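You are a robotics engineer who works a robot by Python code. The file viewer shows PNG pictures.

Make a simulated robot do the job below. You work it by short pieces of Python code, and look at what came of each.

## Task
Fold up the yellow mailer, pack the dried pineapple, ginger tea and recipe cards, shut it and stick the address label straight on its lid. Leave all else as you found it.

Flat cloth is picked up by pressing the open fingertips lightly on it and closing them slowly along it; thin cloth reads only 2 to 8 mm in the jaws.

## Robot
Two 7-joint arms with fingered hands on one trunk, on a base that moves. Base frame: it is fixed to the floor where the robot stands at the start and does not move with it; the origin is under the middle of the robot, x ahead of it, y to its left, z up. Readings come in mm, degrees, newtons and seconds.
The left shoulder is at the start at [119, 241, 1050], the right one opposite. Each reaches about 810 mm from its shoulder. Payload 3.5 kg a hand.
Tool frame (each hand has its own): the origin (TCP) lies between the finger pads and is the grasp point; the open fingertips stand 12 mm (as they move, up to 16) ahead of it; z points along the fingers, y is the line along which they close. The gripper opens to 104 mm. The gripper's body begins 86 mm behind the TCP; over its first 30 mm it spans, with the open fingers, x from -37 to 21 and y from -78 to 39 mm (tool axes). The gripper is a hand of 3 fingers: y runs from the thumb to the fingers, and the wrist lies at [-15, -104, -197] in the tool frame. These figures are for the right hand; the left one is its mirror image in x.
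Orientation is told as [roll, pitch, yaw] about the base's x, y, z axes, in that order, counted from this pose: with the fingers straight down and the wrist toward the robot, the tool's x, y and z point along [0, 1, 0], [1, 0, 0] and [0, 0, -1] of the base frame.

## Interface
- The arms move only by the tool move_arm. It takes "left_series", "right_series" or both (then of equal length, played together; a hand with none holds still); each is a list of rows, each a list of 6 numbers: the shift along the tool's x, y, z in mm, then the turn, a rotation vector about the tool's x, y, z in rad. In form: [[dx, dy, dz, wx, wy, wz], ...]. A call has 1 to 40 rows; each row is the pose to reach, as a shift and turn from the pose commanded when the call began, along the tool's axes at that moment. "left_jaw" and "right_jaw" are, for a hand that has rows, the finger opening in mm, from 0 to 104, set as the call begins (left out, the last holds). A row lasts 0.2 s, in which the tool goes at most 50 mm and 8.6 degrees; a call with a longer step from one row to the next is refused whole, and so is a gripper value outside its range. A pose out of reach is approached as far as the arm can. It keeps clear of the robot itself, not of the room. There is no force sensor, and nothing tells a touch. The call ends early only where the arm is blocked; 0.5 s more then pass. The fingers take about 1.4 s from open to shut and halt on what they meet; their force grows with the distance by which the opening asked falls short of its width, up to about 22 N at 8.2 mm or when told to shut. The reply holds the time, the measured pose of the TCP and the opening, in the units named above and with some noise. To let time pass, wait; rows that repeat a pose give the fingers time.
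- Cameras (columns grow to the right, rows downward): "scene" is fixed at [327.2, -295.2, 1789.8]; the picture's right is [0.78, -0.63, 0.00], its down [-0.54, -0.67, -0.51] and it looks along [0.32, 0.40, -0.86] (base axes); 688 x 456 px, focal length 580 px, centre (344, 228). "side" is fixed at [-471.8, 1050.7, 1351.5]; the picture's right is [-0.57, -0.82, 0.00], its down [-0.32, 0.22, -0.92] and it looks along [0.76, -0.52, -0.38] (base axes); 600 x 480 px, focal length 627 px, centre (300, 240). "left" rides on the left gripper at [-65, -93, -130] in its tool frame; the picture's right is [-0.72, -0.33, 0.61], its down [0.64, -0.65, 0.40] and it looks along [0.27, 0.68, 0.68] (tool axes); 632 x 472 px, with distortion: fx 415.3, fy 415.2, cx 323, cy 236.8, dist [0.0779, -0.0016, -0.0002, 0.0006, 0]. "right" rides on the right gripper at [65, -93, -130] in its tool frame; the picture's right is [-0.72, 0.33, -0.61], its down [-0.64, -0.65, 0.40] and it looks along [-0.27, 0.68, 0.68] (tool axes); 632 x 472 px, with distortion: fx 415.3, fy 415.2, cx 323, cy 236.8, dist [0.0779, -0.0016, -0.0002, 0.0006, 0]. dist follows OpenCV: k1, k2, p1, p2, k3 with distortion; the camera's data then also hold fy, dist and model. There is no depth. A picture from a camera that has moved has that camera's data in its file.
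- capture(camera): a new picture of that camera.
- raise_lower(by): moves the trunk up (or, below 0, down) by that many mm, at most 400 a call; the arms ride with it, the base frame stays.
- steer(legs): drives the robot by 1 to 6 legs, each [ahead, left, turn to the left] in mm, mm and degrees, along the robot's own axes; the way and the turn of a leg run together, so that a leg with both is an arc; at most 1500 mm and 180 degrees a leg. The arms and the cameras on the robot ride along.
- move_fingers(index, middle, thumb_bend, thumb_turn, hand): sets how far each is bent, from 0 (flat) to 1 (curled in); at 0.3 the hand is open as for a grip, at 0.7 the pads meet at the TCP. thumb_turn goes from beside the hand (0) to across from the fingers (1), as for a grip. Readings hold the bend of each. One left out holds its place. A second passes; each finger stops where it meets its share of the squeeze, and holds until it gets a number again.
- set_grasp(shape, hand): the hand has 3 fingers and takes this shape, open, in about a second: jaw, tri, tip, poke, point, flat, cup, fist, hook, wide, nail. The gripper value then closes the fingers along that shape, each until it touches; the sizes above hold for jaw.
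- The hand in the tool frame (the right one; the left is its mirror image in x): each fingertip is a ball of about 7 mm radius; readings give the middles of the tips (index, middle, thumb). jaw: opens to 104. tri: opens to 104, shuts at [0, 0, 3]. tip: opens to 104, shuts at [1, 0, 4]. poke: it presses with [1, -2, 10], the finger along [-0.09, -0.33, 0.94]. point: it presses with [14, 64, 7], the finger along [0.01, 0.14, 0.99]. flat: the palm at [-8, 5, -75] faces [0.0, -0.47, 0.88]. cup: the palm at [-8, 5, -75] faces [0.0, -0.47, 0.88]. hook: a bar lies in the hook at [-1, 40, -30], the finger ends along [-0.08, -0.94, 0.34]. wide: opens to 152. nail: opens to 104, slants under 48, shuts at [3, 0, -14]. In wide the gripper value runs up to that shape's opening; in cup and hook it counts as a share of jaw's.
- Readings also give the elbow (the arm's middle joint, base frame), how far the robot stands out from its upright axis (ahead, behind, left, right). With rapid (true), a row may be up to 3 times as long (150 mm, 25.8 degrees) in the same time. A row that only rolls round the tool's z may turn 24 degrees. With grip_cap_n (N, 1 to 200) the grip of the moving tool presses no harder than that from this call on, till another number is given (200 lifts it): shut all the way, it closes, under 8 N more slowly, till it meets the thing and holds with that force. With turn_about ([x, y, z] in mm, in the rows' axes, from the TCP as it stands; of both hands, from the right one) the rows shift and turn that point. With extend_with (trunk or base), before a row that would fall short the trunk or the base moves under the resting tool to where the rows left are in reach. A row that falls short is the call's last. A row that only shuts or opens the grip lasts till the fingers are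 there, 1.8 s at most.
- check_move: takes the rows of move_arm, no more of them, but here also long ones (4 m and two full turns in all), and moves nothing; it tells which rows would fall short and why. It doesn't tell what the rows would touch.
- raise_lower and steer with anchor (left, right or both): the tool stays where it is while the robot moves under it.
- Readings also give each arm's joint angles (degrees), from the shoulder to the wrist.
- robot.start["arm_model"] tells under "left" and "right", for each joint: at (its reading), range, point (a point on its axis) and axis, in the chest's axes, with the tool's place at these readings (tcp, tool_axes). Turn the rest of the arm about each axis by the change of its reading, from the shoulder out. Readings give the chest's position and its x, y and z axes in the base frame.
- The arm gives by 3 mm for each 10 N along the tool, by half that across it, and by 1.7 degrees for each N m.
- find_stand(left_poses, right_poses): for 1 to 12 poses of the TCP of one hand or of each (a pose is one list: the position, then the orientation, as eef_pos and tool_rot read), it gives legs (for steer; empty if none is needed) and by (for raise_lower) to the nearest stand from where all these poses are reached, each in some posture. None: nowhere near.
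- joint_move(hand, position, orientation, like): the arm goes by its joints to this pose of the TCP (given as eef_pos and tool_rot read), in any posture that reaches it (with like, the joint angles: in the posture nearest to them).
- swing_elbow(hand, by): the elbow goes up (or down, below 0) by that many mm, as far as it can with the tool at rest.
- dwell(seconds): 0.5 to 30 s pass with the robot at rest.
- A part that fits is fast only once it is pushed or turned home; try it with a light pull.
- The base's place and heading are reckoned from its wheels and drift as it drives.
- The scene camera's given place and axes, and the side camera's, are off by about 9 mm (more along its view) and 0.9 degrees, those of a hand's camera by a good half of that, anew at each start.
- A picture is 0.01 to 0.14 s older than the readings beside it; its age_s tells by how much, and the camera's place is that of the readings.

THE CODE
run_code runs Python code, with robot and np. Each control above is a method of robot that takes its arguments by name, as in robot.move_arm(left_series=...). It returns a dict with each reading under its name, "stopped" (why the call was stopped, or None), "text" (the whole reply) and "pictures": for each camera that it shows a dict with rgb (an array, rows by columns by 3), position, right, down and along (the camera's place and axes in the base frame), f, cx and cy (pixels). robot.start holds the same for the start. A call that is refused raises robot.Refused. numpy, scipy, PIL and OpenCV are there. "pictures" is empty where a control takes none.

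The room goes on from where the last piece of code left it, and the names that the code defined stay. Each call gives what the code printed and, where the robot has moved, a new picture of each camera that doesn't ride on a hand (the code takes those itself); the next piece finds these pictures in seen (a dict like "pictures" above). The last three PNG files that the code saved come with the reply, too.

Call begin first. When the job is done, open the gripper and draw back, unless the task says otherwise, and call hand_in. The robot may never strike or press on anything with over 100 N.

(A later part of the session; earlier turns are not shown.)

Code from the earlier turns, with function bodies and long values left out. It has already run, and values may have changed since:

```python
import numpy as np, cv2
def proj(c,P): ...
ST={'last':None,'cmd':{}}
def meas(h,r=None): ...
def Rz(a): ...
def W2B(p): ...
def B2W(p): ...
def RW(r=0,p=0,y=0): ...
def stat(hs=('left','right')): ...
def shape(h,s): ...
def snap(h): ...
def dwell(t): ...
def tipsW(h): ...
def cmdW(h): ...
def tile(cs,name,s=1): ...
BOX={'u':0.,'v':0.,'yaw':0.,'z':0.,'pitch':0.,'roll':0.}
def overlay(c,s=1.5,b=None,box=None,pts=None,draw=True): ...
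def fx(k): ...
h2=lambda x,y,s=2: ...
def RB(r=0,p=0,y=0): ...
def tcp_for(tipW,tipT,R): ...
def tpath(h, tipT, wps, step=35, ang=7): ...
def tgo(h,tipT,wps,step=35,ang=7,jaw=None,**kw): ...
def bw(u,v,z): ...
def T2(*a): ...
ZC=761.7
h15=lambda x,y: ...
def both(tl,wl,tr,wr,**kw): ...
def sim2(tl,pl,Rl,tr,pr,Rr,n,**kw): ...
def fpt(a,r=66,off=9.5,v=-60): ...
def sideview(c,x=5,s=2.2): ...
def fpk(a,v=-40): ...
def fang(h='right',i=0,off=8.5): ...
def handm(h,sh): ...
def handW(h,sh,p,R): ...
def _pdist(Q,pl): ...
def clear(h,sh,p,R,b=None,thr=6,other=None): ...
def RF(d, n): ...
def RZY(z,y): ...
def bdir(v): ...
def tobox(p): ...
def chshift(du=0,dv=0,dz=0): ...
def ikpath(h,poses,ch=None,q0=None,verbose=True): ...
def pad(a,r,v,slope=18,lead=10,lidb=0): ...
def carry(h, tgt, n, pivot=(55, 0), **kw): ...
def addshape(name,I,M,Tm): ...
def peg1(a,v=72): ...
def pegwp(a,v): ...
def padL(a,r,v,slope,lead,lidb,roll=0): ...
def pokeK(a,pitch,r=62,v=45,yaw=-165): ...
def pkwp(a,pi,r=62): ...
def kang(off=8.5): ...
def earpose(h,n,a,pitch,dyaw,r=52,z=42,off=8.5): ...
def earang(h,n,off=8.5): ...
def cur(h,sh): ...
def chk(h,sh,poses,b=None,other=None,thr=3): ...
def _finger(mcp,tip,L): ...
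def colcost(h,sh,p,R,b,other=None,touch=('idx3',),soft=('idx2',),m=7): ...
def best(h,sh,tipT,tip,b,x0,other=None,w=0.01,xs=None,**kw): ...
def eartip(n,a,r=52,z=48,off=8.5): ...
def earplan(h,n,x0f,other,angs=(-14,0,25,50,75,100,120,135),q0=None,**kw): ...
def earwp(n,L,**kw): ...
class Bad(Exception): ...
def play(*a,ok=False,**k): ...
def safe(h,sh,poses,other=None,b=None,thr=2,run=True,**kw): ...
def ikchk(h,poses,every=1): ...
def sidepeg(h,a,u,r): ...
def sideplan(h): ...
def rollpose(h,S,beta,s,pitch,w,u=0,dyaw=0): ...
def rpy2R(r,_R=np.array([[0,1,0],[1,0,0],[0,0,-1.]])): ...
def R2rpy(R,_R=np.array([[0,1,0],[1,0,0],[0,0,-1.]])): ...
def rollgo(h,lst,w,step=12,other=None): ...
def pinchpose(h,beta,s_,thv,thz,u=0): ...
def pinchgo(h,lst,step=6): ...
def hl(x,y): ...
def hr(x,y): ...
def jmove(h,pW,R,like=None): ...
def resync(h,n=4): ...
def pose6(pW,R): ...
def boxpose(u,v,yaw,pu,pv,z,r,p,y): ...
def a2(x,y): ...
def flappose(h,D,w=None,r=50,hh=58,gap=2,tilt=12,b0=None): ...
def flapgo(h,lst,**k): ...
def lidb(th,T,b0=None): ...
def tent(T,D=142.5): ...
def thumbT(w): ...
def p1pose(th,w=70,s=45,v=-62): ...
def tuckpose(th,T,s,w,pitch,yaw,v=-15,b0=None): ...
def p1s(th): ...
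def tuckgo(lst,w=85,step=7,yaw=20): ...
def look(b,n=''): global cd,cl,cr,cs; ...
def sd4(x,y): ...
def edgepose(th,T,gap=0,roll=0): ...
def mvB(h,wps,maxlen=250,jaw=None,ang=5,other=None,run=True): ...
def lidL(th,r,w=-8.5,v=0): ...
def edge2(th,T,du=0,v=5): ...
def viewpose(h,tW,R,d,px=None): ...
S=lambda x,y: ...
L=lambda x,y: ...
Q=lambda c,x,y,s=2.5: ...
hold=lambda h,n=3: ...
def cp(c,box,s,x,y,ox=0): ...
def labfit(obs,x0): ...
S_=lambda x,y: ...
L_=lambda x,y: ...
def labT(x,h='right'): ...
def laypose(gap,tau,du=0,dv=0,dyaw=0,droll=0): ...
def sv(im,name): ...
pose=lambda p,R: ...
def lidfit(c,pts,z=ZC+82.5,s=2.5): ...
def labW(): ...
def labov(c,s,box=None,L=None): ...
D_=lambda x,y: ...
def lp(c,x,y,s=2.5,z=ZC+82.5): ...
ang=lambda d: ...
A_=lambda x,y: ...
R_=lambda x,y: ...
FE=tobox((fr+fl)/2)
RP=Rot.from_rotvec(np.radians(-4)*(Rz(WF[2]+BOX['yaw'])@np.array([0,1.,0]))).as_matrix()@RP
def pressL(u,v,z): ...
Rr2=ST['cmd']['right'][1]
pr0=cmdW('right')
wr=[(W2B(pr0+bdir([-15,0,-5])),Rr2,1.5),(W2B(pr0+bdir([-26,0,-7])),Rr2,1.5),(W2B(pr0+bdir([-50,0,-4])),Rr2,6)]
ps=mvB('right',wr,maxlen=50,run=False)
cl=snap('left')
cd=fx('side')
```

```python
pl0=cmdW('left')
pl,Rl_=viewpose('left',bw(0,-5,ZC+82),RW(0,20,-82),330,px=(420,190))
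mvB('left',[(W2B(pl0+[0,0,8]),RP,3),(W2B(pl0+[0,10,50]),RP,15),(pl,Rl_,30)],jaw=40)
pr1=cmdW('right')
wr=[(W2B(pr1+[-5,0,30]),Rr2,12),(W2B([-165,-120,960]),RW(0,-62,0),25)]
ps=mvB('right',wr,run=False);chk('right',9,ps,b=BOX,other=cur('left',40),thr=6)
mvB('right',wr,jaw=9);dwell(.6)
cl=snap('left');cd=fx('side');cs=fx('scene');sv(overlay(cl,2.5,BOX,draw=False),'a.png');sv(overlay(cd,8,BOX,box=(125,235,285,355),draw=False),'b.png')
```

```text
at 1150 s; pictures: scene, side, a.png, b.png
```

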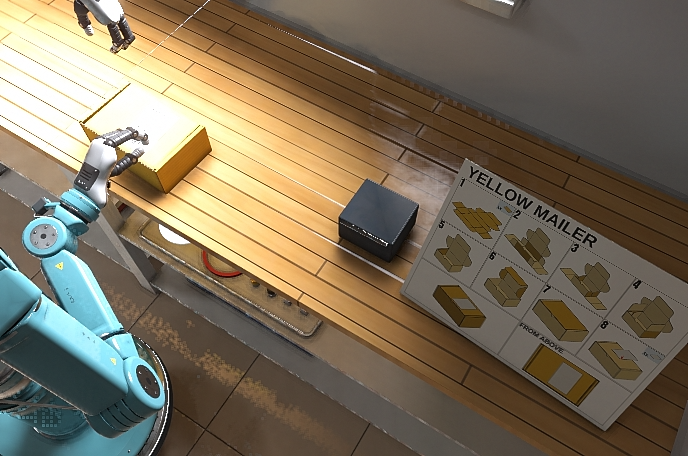

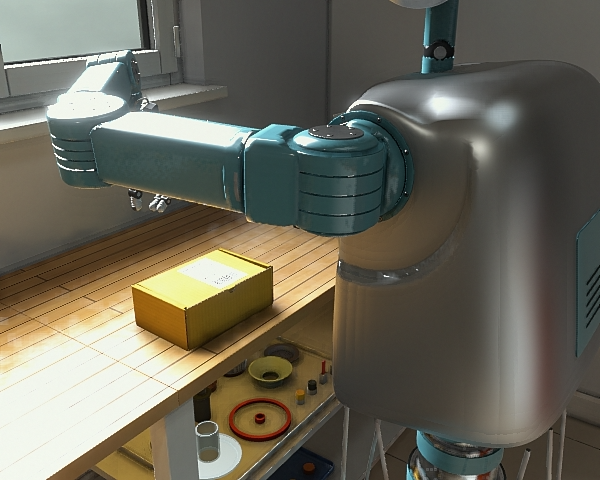

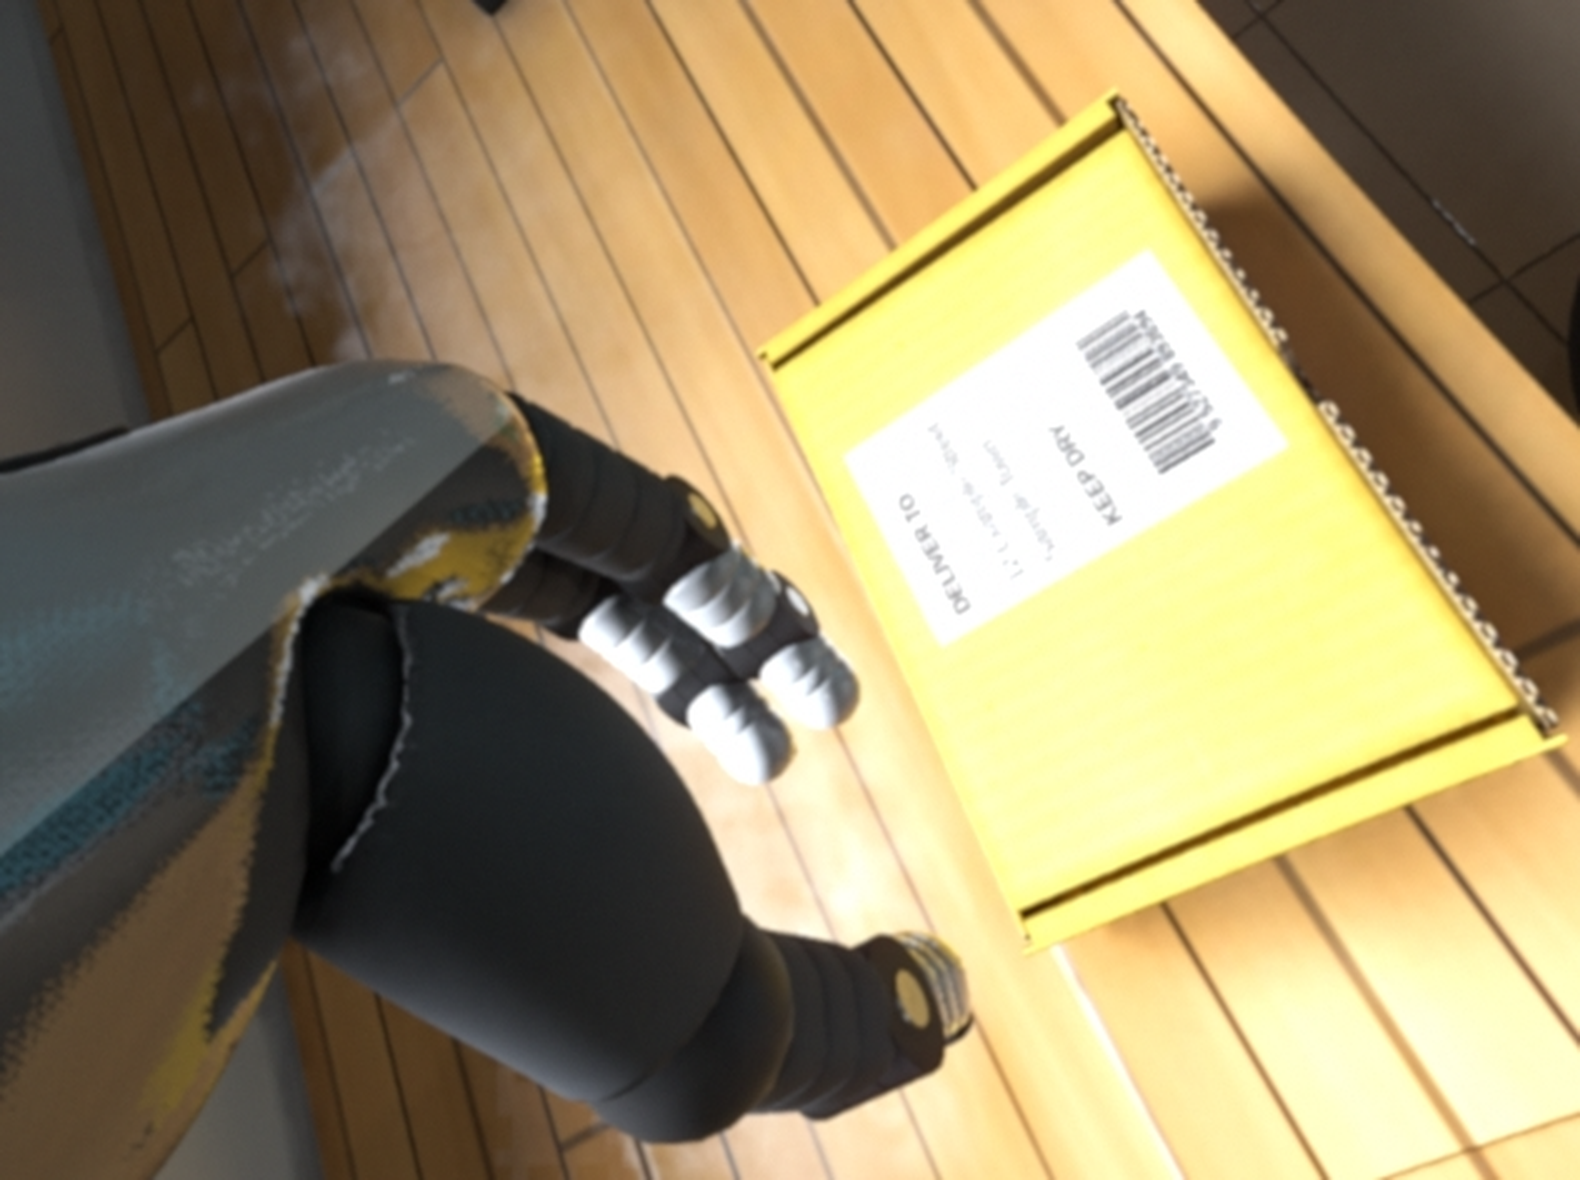

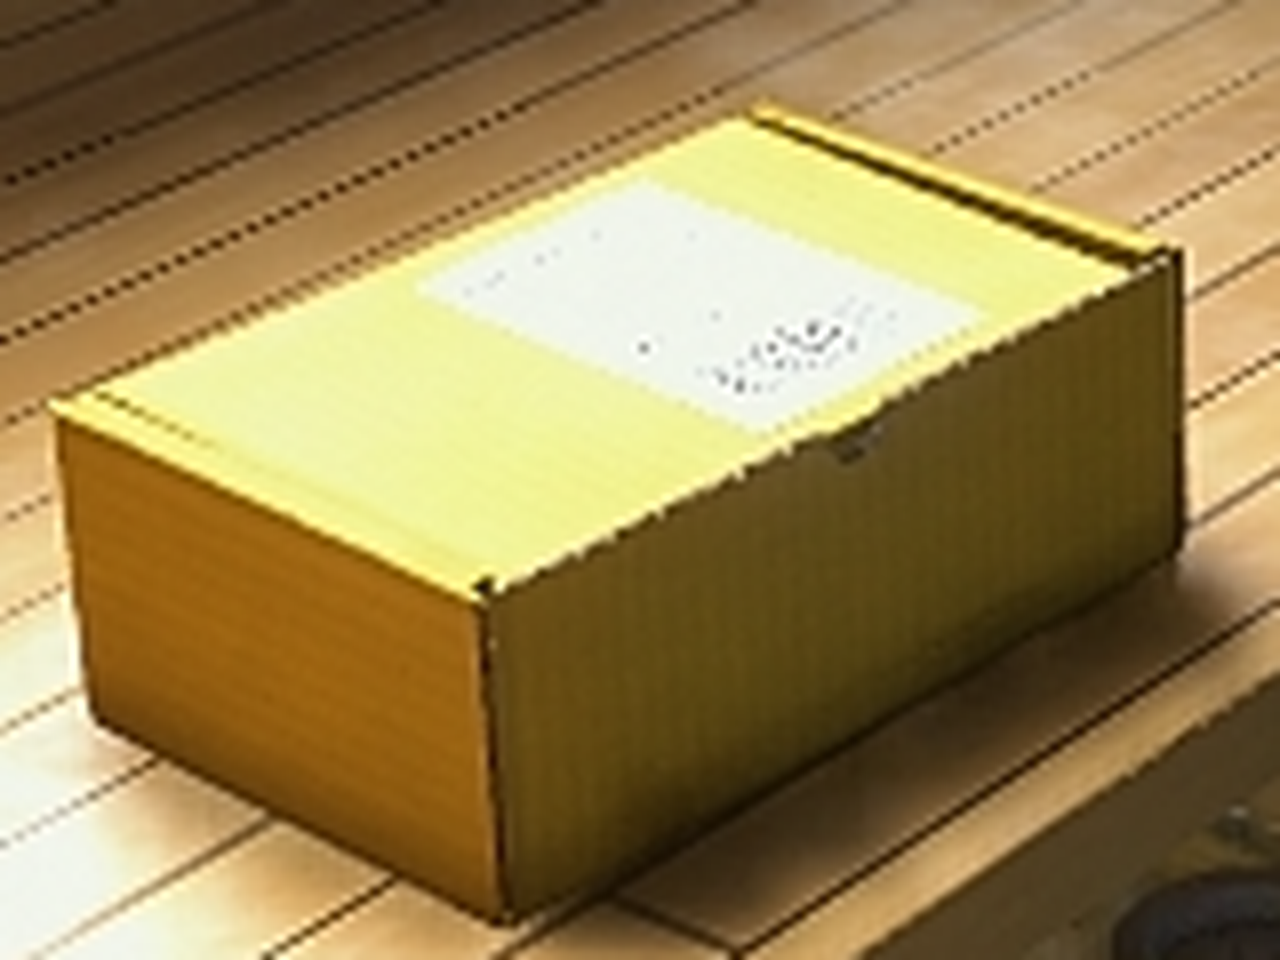

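```python
def labmeas(c,lab,lid,s=2.5):
    z=lambda back:ZC+(82.5 if back else 79.5)
    BR,FR,BL,FL=[lp(c,*p,s,z(k)) for p,k in zip(lid,(1,0,1,0))]
    fR,nR,fL,nL=[lp(c,*p,s,ZC+zz) for p,zz in zip(lab,(82.5,80,82.5,80))]
    yl=(ang(BL-BR+FL-FR)-90,ang(BR-FR+BL-FL));yb=(ang(fL-fR+nL-nR)-90,ang(fR-nR+fL-nL))
    d=Rz(-yl[0])@((fR+nR+fL+nL)/4-(BR+FR+BL+FL)/4)
    print('lid yaw',yl,'label yaw',yb,'offset',d.round(1),'lid centre',((BR+FR+BL+FL)/4).round(1))
labmeas(cl,[(842,457),(1150,248),(943,648),(1291,446)],[(773,367),(1124,127),(1022,915),(1520,711)])
RP=RB(0,-2.3,-83)
def zl(u): return 82.5-(68-u)*np.sin(np.radians(1.5))+9.3
def press(u,v,over,t=1.5,back=True):
    mvB('left',[(pressL(u,v,zl(u)+8),RP,15),(pressL(u,v,zl(u)+1),RP,4),(pressL(u,v,zl(u)-over),RP,1.5)],maxlen=200,jaw=40);dwell(t)
    print('aim z %.1f'%(zl(u)-over),[tobox(x).round(1) for x in tipsW('left')],ST['last']['left_bend']);stat(['left'])
    if back: mvB('left',[(pressL(u,v,zl(u)+8),RP,4)],maxlen=30,jaw=40)
mvB('left',[(pressL(-6,0,150),RP,30)],jaw=40)
press(-6,-21,4,back=False)
cl=snap('left');cd=fx('side');sv(overlay(cl,2,BOX,draw=False),'a.png');sv(overlay(cd,6,BOX,box=(125,235,285,355),draw=False),'b.png')
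```

```text
lid yaw (np.float64(-2.280000000000001), np.float64(-2.65)) label yaw (np.float64(0.12999999999999545), np.float64(-0.39)) offset [ -0.4 -19.8   0.2] lid centre [-69.7  10.6 842.7]
aim z 85.9 [array([ -4.9, -46.7,  88.5]), array([ 11.2, -45.7,  88.8]), array([-5.2,  8. , 89.5])] [0.55, 0.54, 0.52, 1.0]
left W [-73.5 -10.4 854. ] rpy [  0.3  -1.9 -85.5] err [0.6 1.1 3.4] w 41.9 tips [-77.1 -37.1 850.2] [-61.  -36.9 850.5] [-75.2  17.5 851.2] q [ 78.  20. -81.  80.  91. -54. -34.] elb [-237.  325. 1068.]
at 1156 s; pictures: scene, side, a.png, b.png
```

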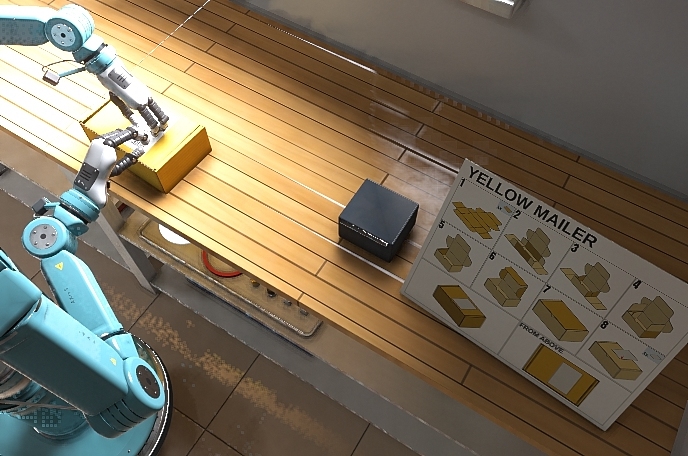

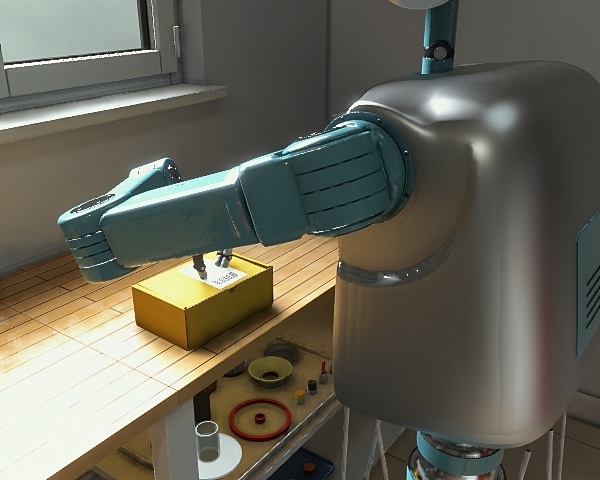

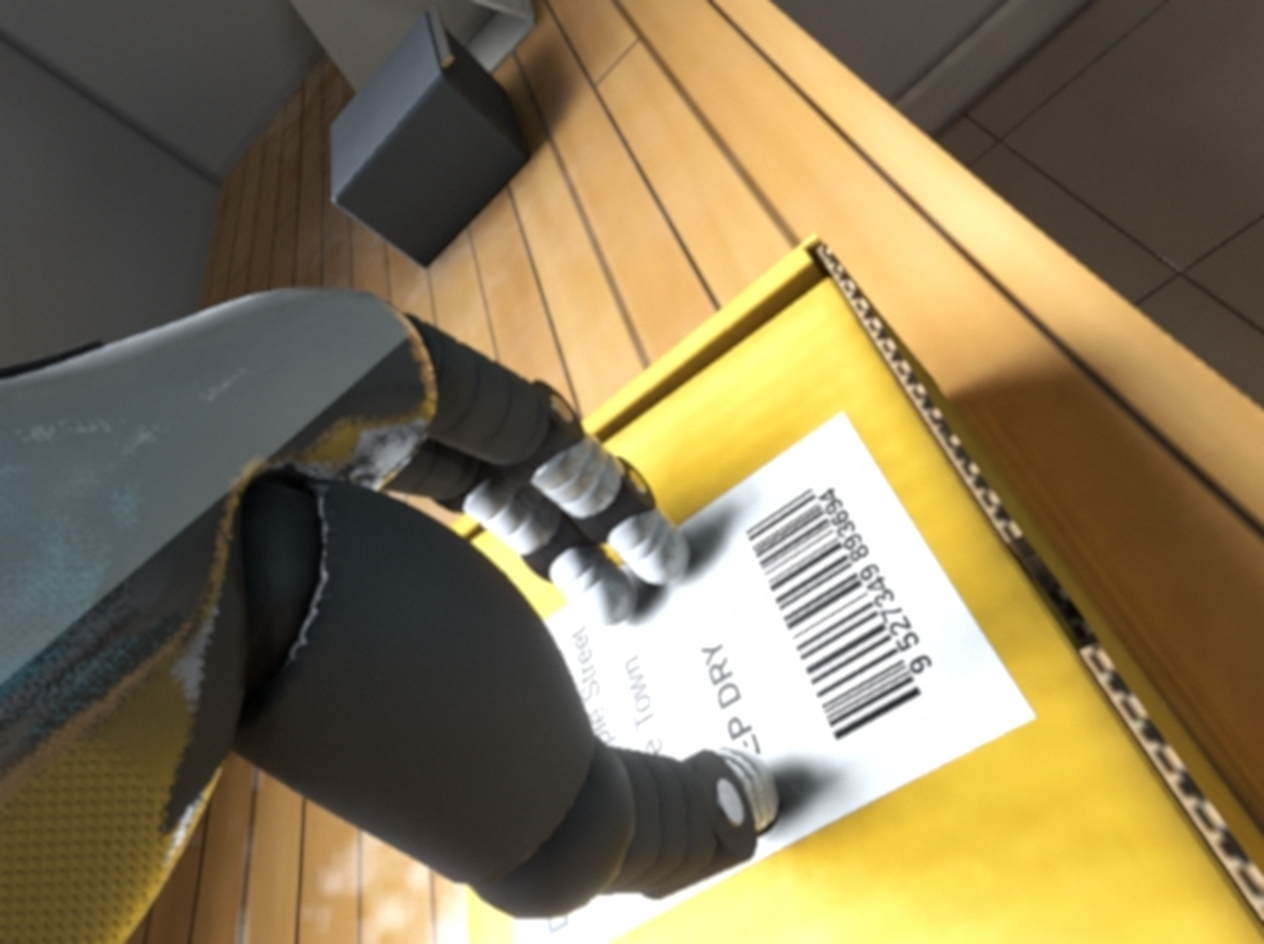

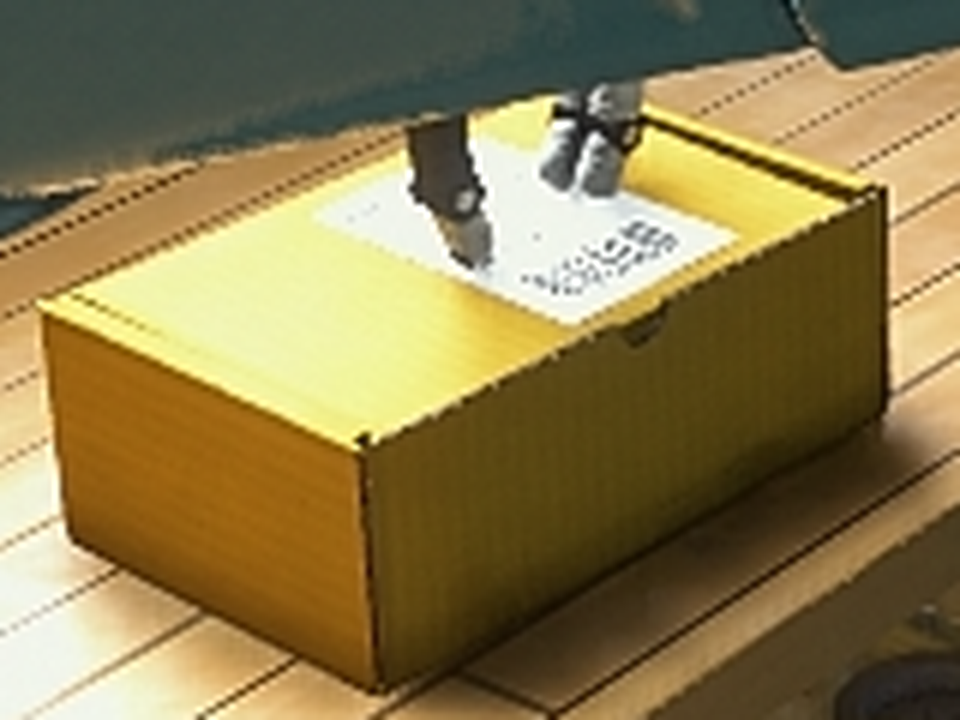

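```python
import cv2
def toview():
    p=cmdW('left');mvB('left',[(W2B([p[0],p[1],max(p[2]+6,862)]),ST['cmd']['left'][1],3),(W2B([p[0],p[1]+15,915]),RP,15),(pl,Rl_,30)],maxlen=300,jaw=40);dwell(.7)
def topdown(c,s=4):
    us=np.arange(90,-90,-1/s);vs=np.arange(125,-125,-1/s);U,V=np.meshgrid(us,vs,indexing='ij')
    Z=ZC+82.5-np.clip(68-U,0,140)*np.sin(np.radians(1.3))
    P=(Rz(BOX['yaw'])@np.stack([U.ravel(),V.ravel(),0*U.ravel()])).T+[BOX['u'],BOX['v'],0];P[:,2]=Z.ravel()
    q=np.array(proj(c,P));q=q.reshape(-1,2) if q.shape[-1]==2 else q.T
    im=cv2.remap(c['rgb'],q[:,0].reshape(U.shape).astype('f4'),q[:,1].reshape(U.shape).astype('f4'),cv2.INTER_CUBIC)
    return im,us,vs
def edges(c):
    im,us,vs=topdown(c);f=im.astype(float);B=cv2.GaussianBlur(f[...,2],(0,0),1.5);Gc=cv2.GaussianBlur(f[...,1],(0,0),1.5);out={}
    def alongu(A,v0,v1,u0,u1):
        j=(vs>v0)&(vs<v1);r=[]
        for i in np.where((us>u0)&(us<u1))[0]:
            a=A[i,j];w=np.clip(a-.6*a.max()-.4*a.min(),0,None);r.append((us[i],(w*vs[j]).sum()/w.sum()))
        r=np.array(r);k=np.polyfit(r[:,0],r[:,1],1);return round(np.degrees(np.arctan(k[0])),2),round(k[1],1)
    def alongv(A,u0,u1,v0,v1):
        i=(us>u0)&(us<u1);r=[]
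        for j in np.where((vs>v0)&(vs<v1))[0]:
            a=A[i,j];w=np.clip(a-.6*a.max()-.4*a.min(),0,None);r.append((vs[j],(w*us[i]).sum()/w.sum()))
        r=np.array(r);k=np.polyfit(r[:,0],r[:,1],1);return round(-np.degrees(np.arctan(k[0])),2),round(np.polyval(k,-20),1)
    gv=np.gradient(B,axis=1);gu=np.gradient(B,axis=0)
    out['labL']=alongu(gv,12,28,-50,50);out['labR']=alongu(-gv,-66,-53,-50,50)
    out['labFar']=alongv(gu,51,63,-52,12);out['labNear']=alongv(-gu,-64,-52,-52,12)
    out['slitL']=alongu(-Gc,93,110,-60,60);out['slitR']=alongu(-Gc,-110,-93,-60,60)
    print(out);return im
toview();cl=snap('left');im=edges(cl);sv(im,'a.png')
```

```text
{'labL': (np.float64(1.97), np.float64(16.8)), 'labR': (np.float64(1.91), np.float64(-60.6)), 'labFar': (np.float64(2.27), np.float64(57.5)), 'labNear': (np.float64(2.1), np.float64(-57.5)), 'slitL': (np.float64(0.04), np.float64(99.8)), 'slitR': (np.float64(0.29), np.float64(-104.4))}
at 1159 s; pictures: scene, side, a.png
```

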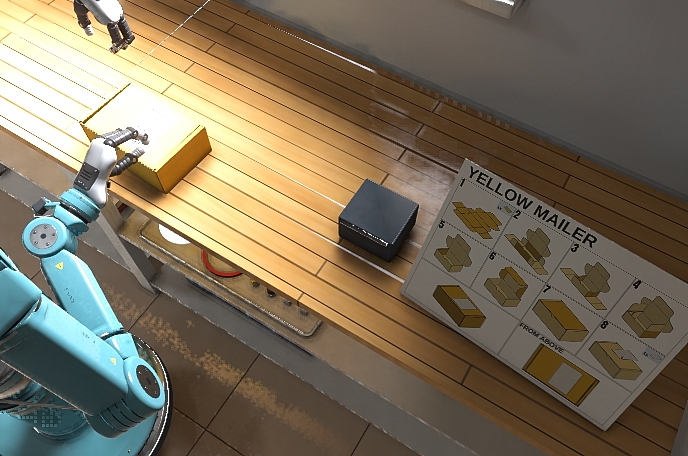

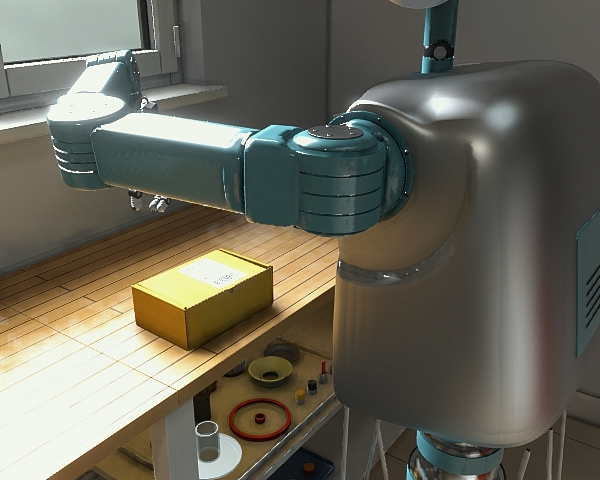

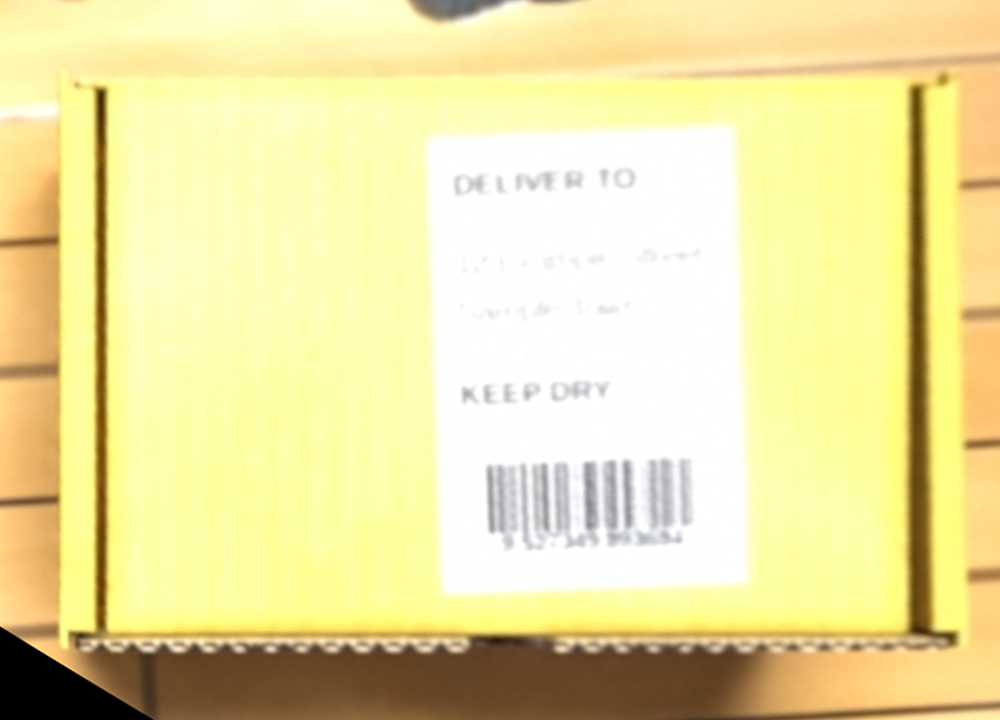

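```python
mvB('left',[(pressL(-6,0,150),RP,30)],jaw=40)
press(-6,-22,1.5,t=.5,back=False)
def twist(deg,cen):
    p,R=ST['cmd']['left'];c=W2B(bw(cen[0],cen[1],ZC+82));wp=[]
    for a in np.linspace(0,deg,7)[1:]: wp.append((c+Rz(a)@(p-c),Rz(a)@R,2))
    mvB('left',wp,maxlen=20,jaw=40);dwell(.5)
c0=snap('left');twist(-3,(0,-22));c1=snap('left');stat(['left'])
tile([overlay(c0,1.4,BOX,draw=False),overlay(c1,1.4,BOX,draw=False)],'b.png')
toview();cl=snap('left');im=edges(cl);sv(im,'a.png')
```

```text
aim z 88.4 [array([ -5. , -48.8,  89.6]), array([ 11.1, -47.8,  89.7]), array([-6.1,  4.9, 89.2])] [0.55, 0.54, 0.55, 1.0]
left W [-73.9 -12.5 854.9] rpy [ -0.1  -2.1 -85.2] err [0.3 0.1 1.8] w 40.6 tips [-77.4 -39.3 851.3] [-61.3 -38.9 851.4] [-76.2  14.5 850.9] q [ 78.  20. -81.  80.  91. -54. -33.] elb [-233.  324. 1066.]
left W [-74.3 -12.8 854.1] rpy [ -0.2  -2.1 -88.5] err [-0.1 -0.4  1. ] w 40.7 tips [-79.3 -39.3 850.5] [-63.2 -39.9 850.6] [-75.1  15.  850.4] q [ 78.  19. -80.  78.  93. -56. -38.] elb [-233.  319. 1066.]
{'labL': (np.float64(1.83), np.float64(19.3)), 'labR': (np.float64(1.97), np.float64(-58.3)), 'labFar': (np.float64(2.14), np.float64(57.7)), 'labNear': (np.float64(2.13), np.float64(-57.4)), 'slitL': (np.float64(0.09), np.float64(101.9)), 'slitR': (np.float64(0.27), np.float64(-101.8))}
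at 1169 s; pictures: scene, side, b.png, a.png
```

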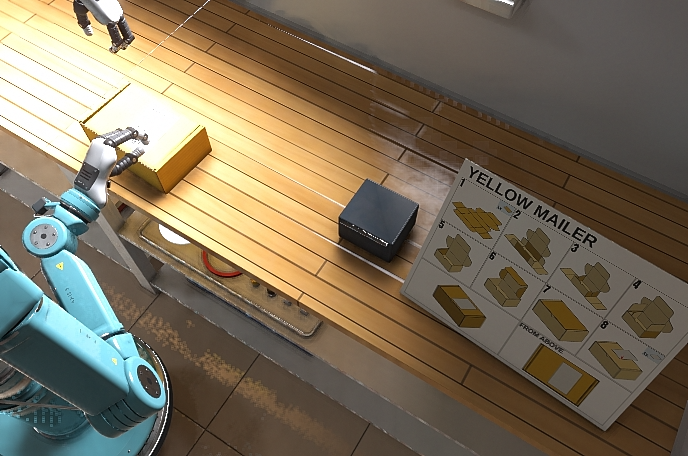

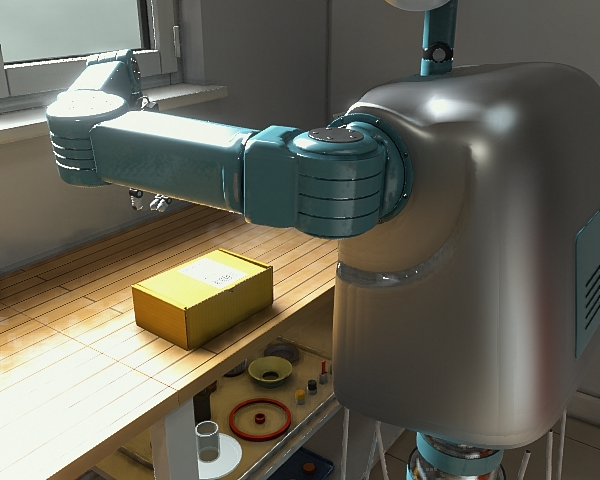

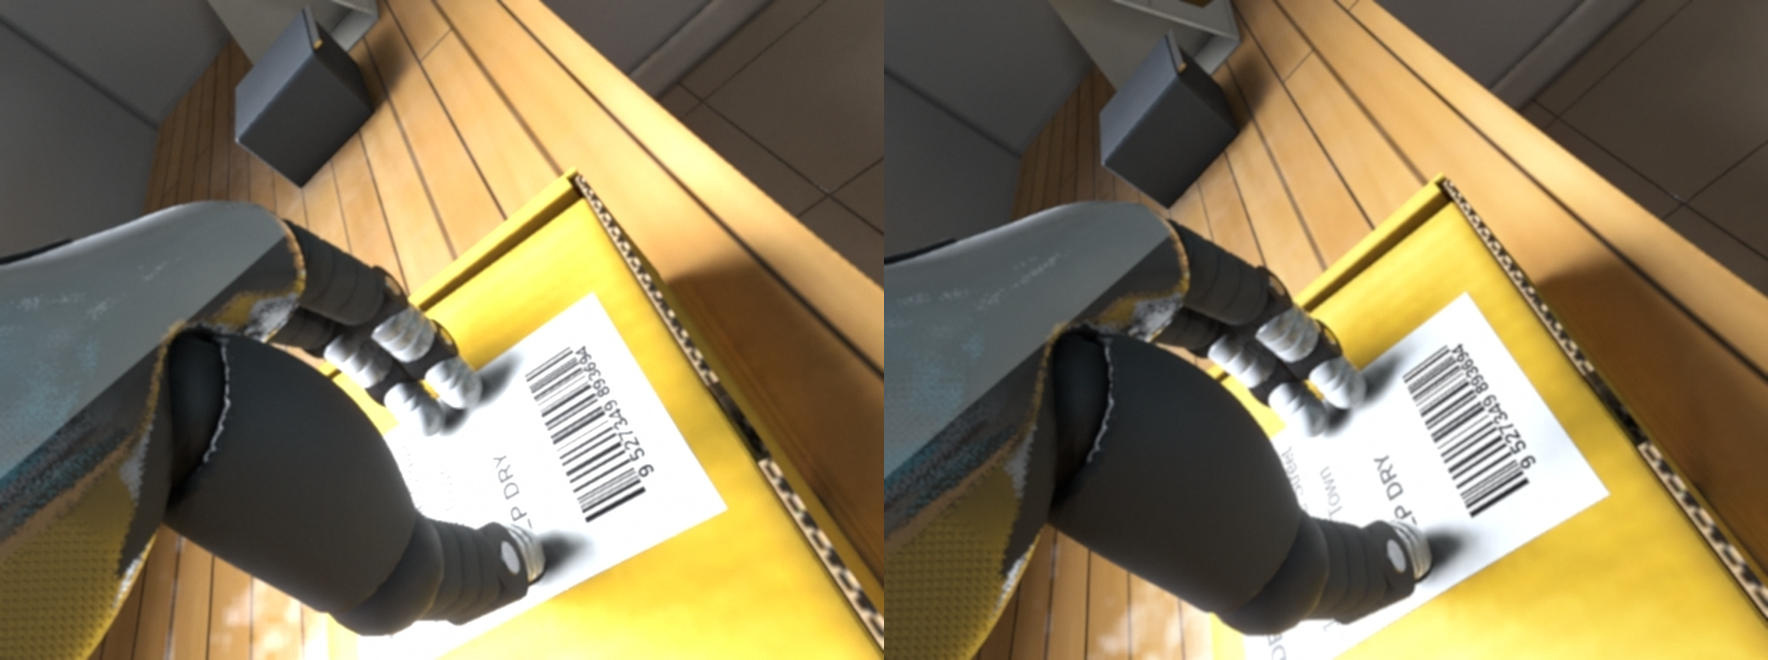

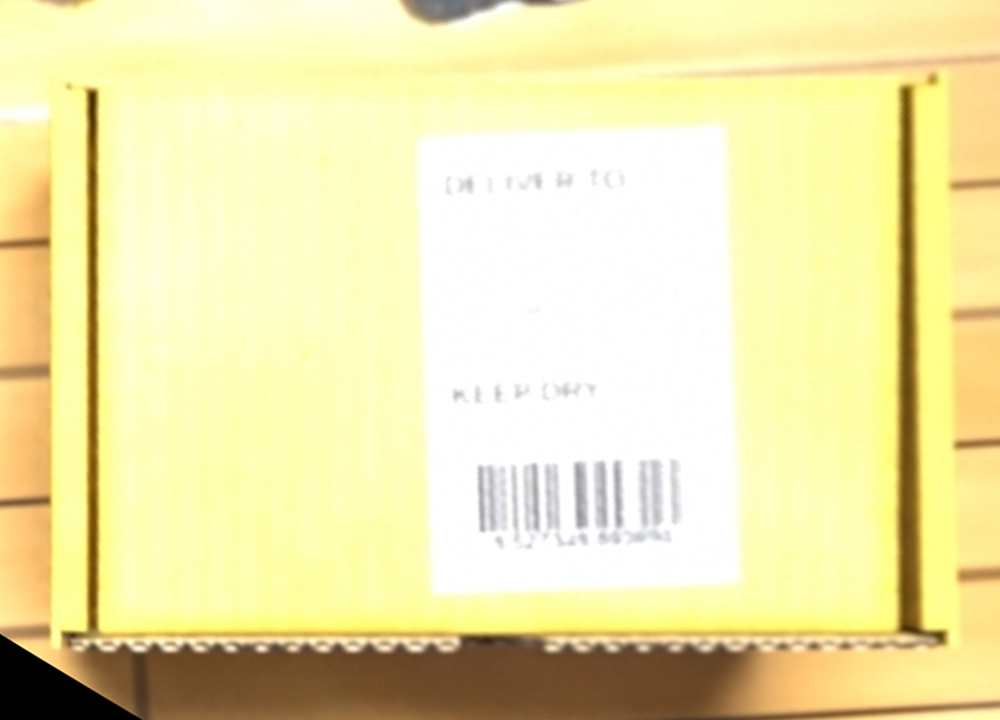

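```python
mvB('left',[(pressL(-6,0,150),RP,30)],jaw=40)
press(-6,-22,2.3,t=.5,back=False)
c0=snap('left');d0=fx('side')
mvB('left',[(pressL(0,-22,zl(-6)-2.3),RP,1)],maxlen=10,jaw=40);dwell(.5)
c1=snap('left');d1=fx('side');stat(['left'])
tile([overlay(c0,1.4,BOX,draw=False),overlay(c1,1.4,BOX,draw=False)],'b.png')
toview();cl=snap('left');im=edges(cl);sv(im,'a.png')
```

```text
aim z 87.6 [array([ -5.1, -48.9,  90.2]), array([ 11. , -48. ,  90.4]), array([-6.2,  5.6, 89.9])] [0.55, 0.54, 0.54, 1.0]
left W [-73.8 -12.6 855.5] rpy [  0.1  -2.3 -85.5] err [ 0.4 -0.1  3.2] w 41.4 tips [-77.4 -39.4 851.9] [-61.3 -39.1 852.1] [-76.2  15.1 851.6] q [ 78.  20. -81.  80.  91. -54. -34.] elb [-237.  325. 1064.]
left W [-70.3 -13.  854.6] rpy [ -0.   -2.  -85.4] err [-2.1 -0.2  2.3] w 40.7 tips [-73.8 -39.7 850.9] [-57.7 -39.4 851.1] [-72.8  13.3 850.9] q [ 78.  19. -81.  78.  92. -54. -35.] elb [-234.  319. 1067.]
{'labL': (np.float64(1.95), np.float64(18.5)), 'labR': (np.float64(1.9), np.float64(-59.1)), 'labFar': (np.float64(2.23), np.float64(58.1)), 'labNear': (np.float64(2.14), np.float64(-57.1)), 'slitL': (np.float64(0.09), np.float64(101.5)), 'slitR': (np.float64(0.26), np.float64(-102.9))}
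at 1178 s; pictures: scene, side, b.png, a.png
```

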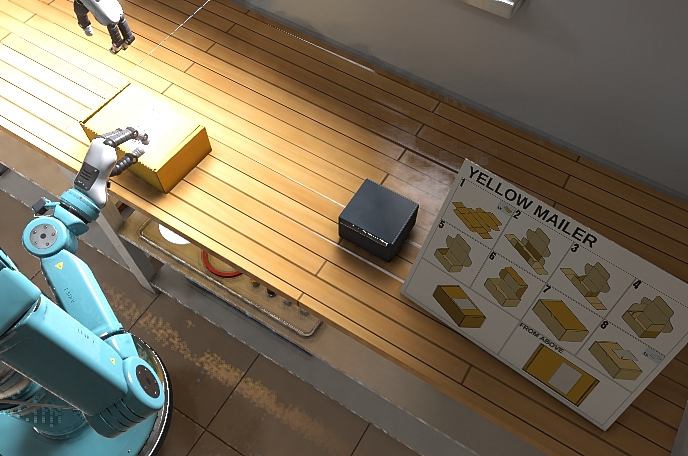

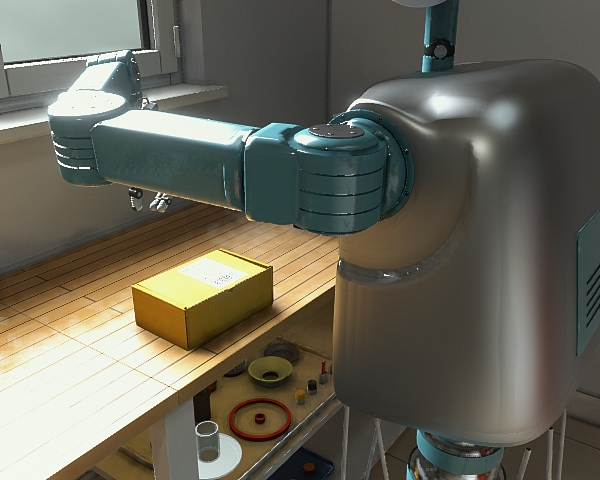

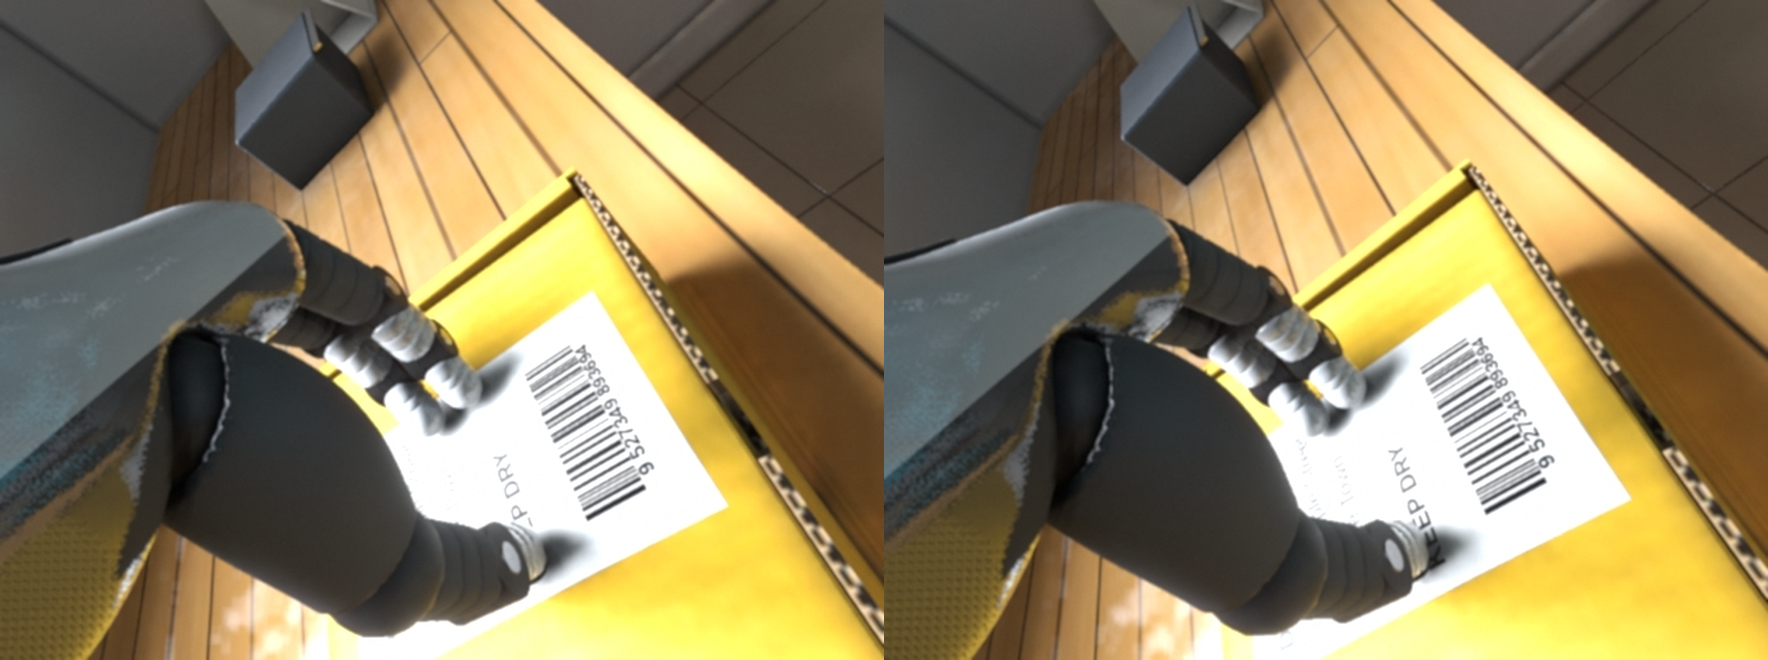

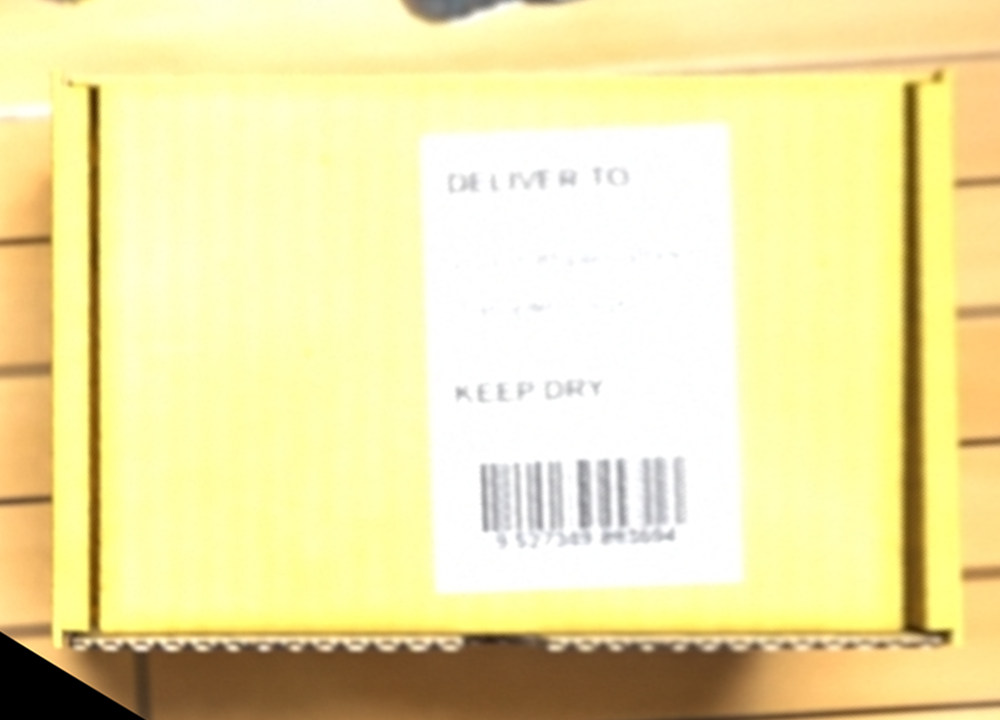

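```python
shape('left','flat');dwell(2)
p,R=meas('left');tipsT=[(R.T@(np.array(t)-p)).round(1) for t in ST['last']['left_fingertips']];print(tipsT)
RF_=RB(0,8,-90)
def flatL(u,v,z,R=None): R=RF_ if R is None else R;return tcp_for(bw(u,v,ZC+z),tipsT[1],R)
pt=flatL(0,-25,88.5);print([tobox(B2W(pt+RF_@t)).round(1) for t in tipsT],B2W(pt))
print(clear('left','flat',pt,RF_,b=BOX,thr=25,other=cur('right',9)))
wl=[(flatL(0,-15,160),RF_,30),(flatL(0,-25,100),RF_,15)]
ps=mvB('left',wl,run=False);chk('left','flat',ps,b=BOX,other=cur('right',9),thr=5)
mvB('left',wl);dwell(.6);print([tobox(x).round(1) for x in tipsW('left')])
cl=snap('left');cd=fx('side');tile([overlay(cl,1.4,BOX,draw=False),overlay(cd,5,BOX,box=(120,215,290,350),draw=False)],'a.png')
```

```text
[array([-732.6,  622.2,  856.9]), array([-707.9,  620.3,  855.8]), array([-775.6,  650.4,  874.4])]
[array([-24.7, -26.7,  87.1]), array([  0. , -25. ,  88.5]), array([-67.7, -52.2,  65.9])] [ 656.7  449.4 1784. ]
{'wall': -320}
Traceback (most recent call last):
  File "code217", line 8, in <module>
    ps=mvB('left',wl,run=False);chk('left','flat',ps,b=BOX,other=cur('right',9),thr=5)
  File "code172", line 9, in mvB
    if L>maxlen: raise Bad('too long %.0f'%L)
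                 ^^^^^^^^^^^^^^^^^^^^^^^^^^^^
Bad: too long 1219
at 1181 s; pictures: scene, side
```

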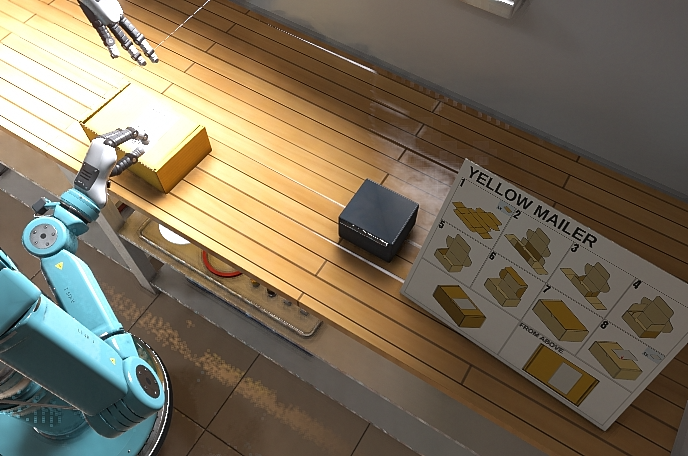

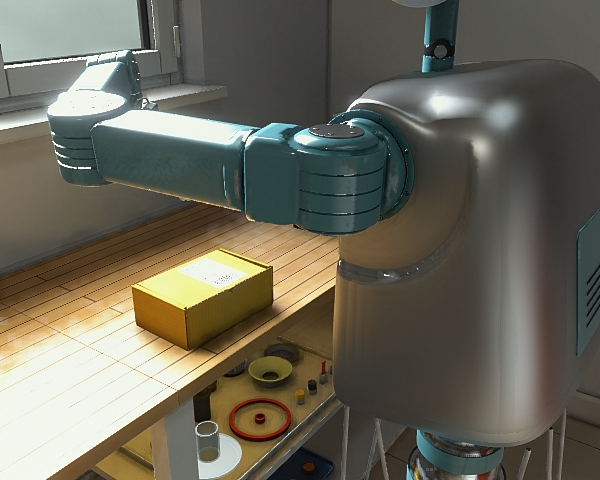

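```python
print(ST['last']['left_fingertips'])
p,R=meas('left');tipsT=[(R.T@(W2B(t)-p)).round(1) for t in tipsW('left')];print(tipsT)
pt=flatL(0,-25,88.5);print([tobox(B2W(pt+RF_@t)).round(1) for t in tipsT],B2W(pt))
print(clear('left','flat',pt,RF_,b=BOX,thr=25,other=cur('right',9)))
assert np.linalg.norm(tipsT[1]-[12,106,-19.4])<8
wl=[(flatL(0,-15,160),RF_,30),(flatL(0,-25,100),RF_,15)]
ps=mvB('left',wl,run=False);chk('left','flat',ps,b=BOX,other=cur('right',9),thr=5)
mvB('left',wl);dwell(.6);print([tobox(x).round(1) for x in tipsW('left')])
cl=snap('left');cd=fx('side');tile([overlay(cl,1.4,BOX,draw=False),overlay(cd,5,BOX,box=(120,215,290,350),draw=False)],'a.png')
```

```text
[[-11.1, 93.3, -20.8], [10.5, 105.5, -19.1], [-40.5, 55.8, -46.9]]
[array([-11.1,  93.3, -20.8]), array([ 10.5, 105.5, -19.1]), array([-40.5,  55.8, -46.9])]
[array([-21.6, -13.2,  91.9]), array([  0. , -25. ,  88.5]), array([-51. ,  20.3, 122.9])] [-77.4  91.8 846. ]
{'Ld': ('mid3', 0)}
[array([-21.1, -12.4, 104. ]), array([  0.5, -24.3, 100.6]), array([-50.5,  21.1, 135. ])]
at 1184 s; pictures: scene, side, a.png
```

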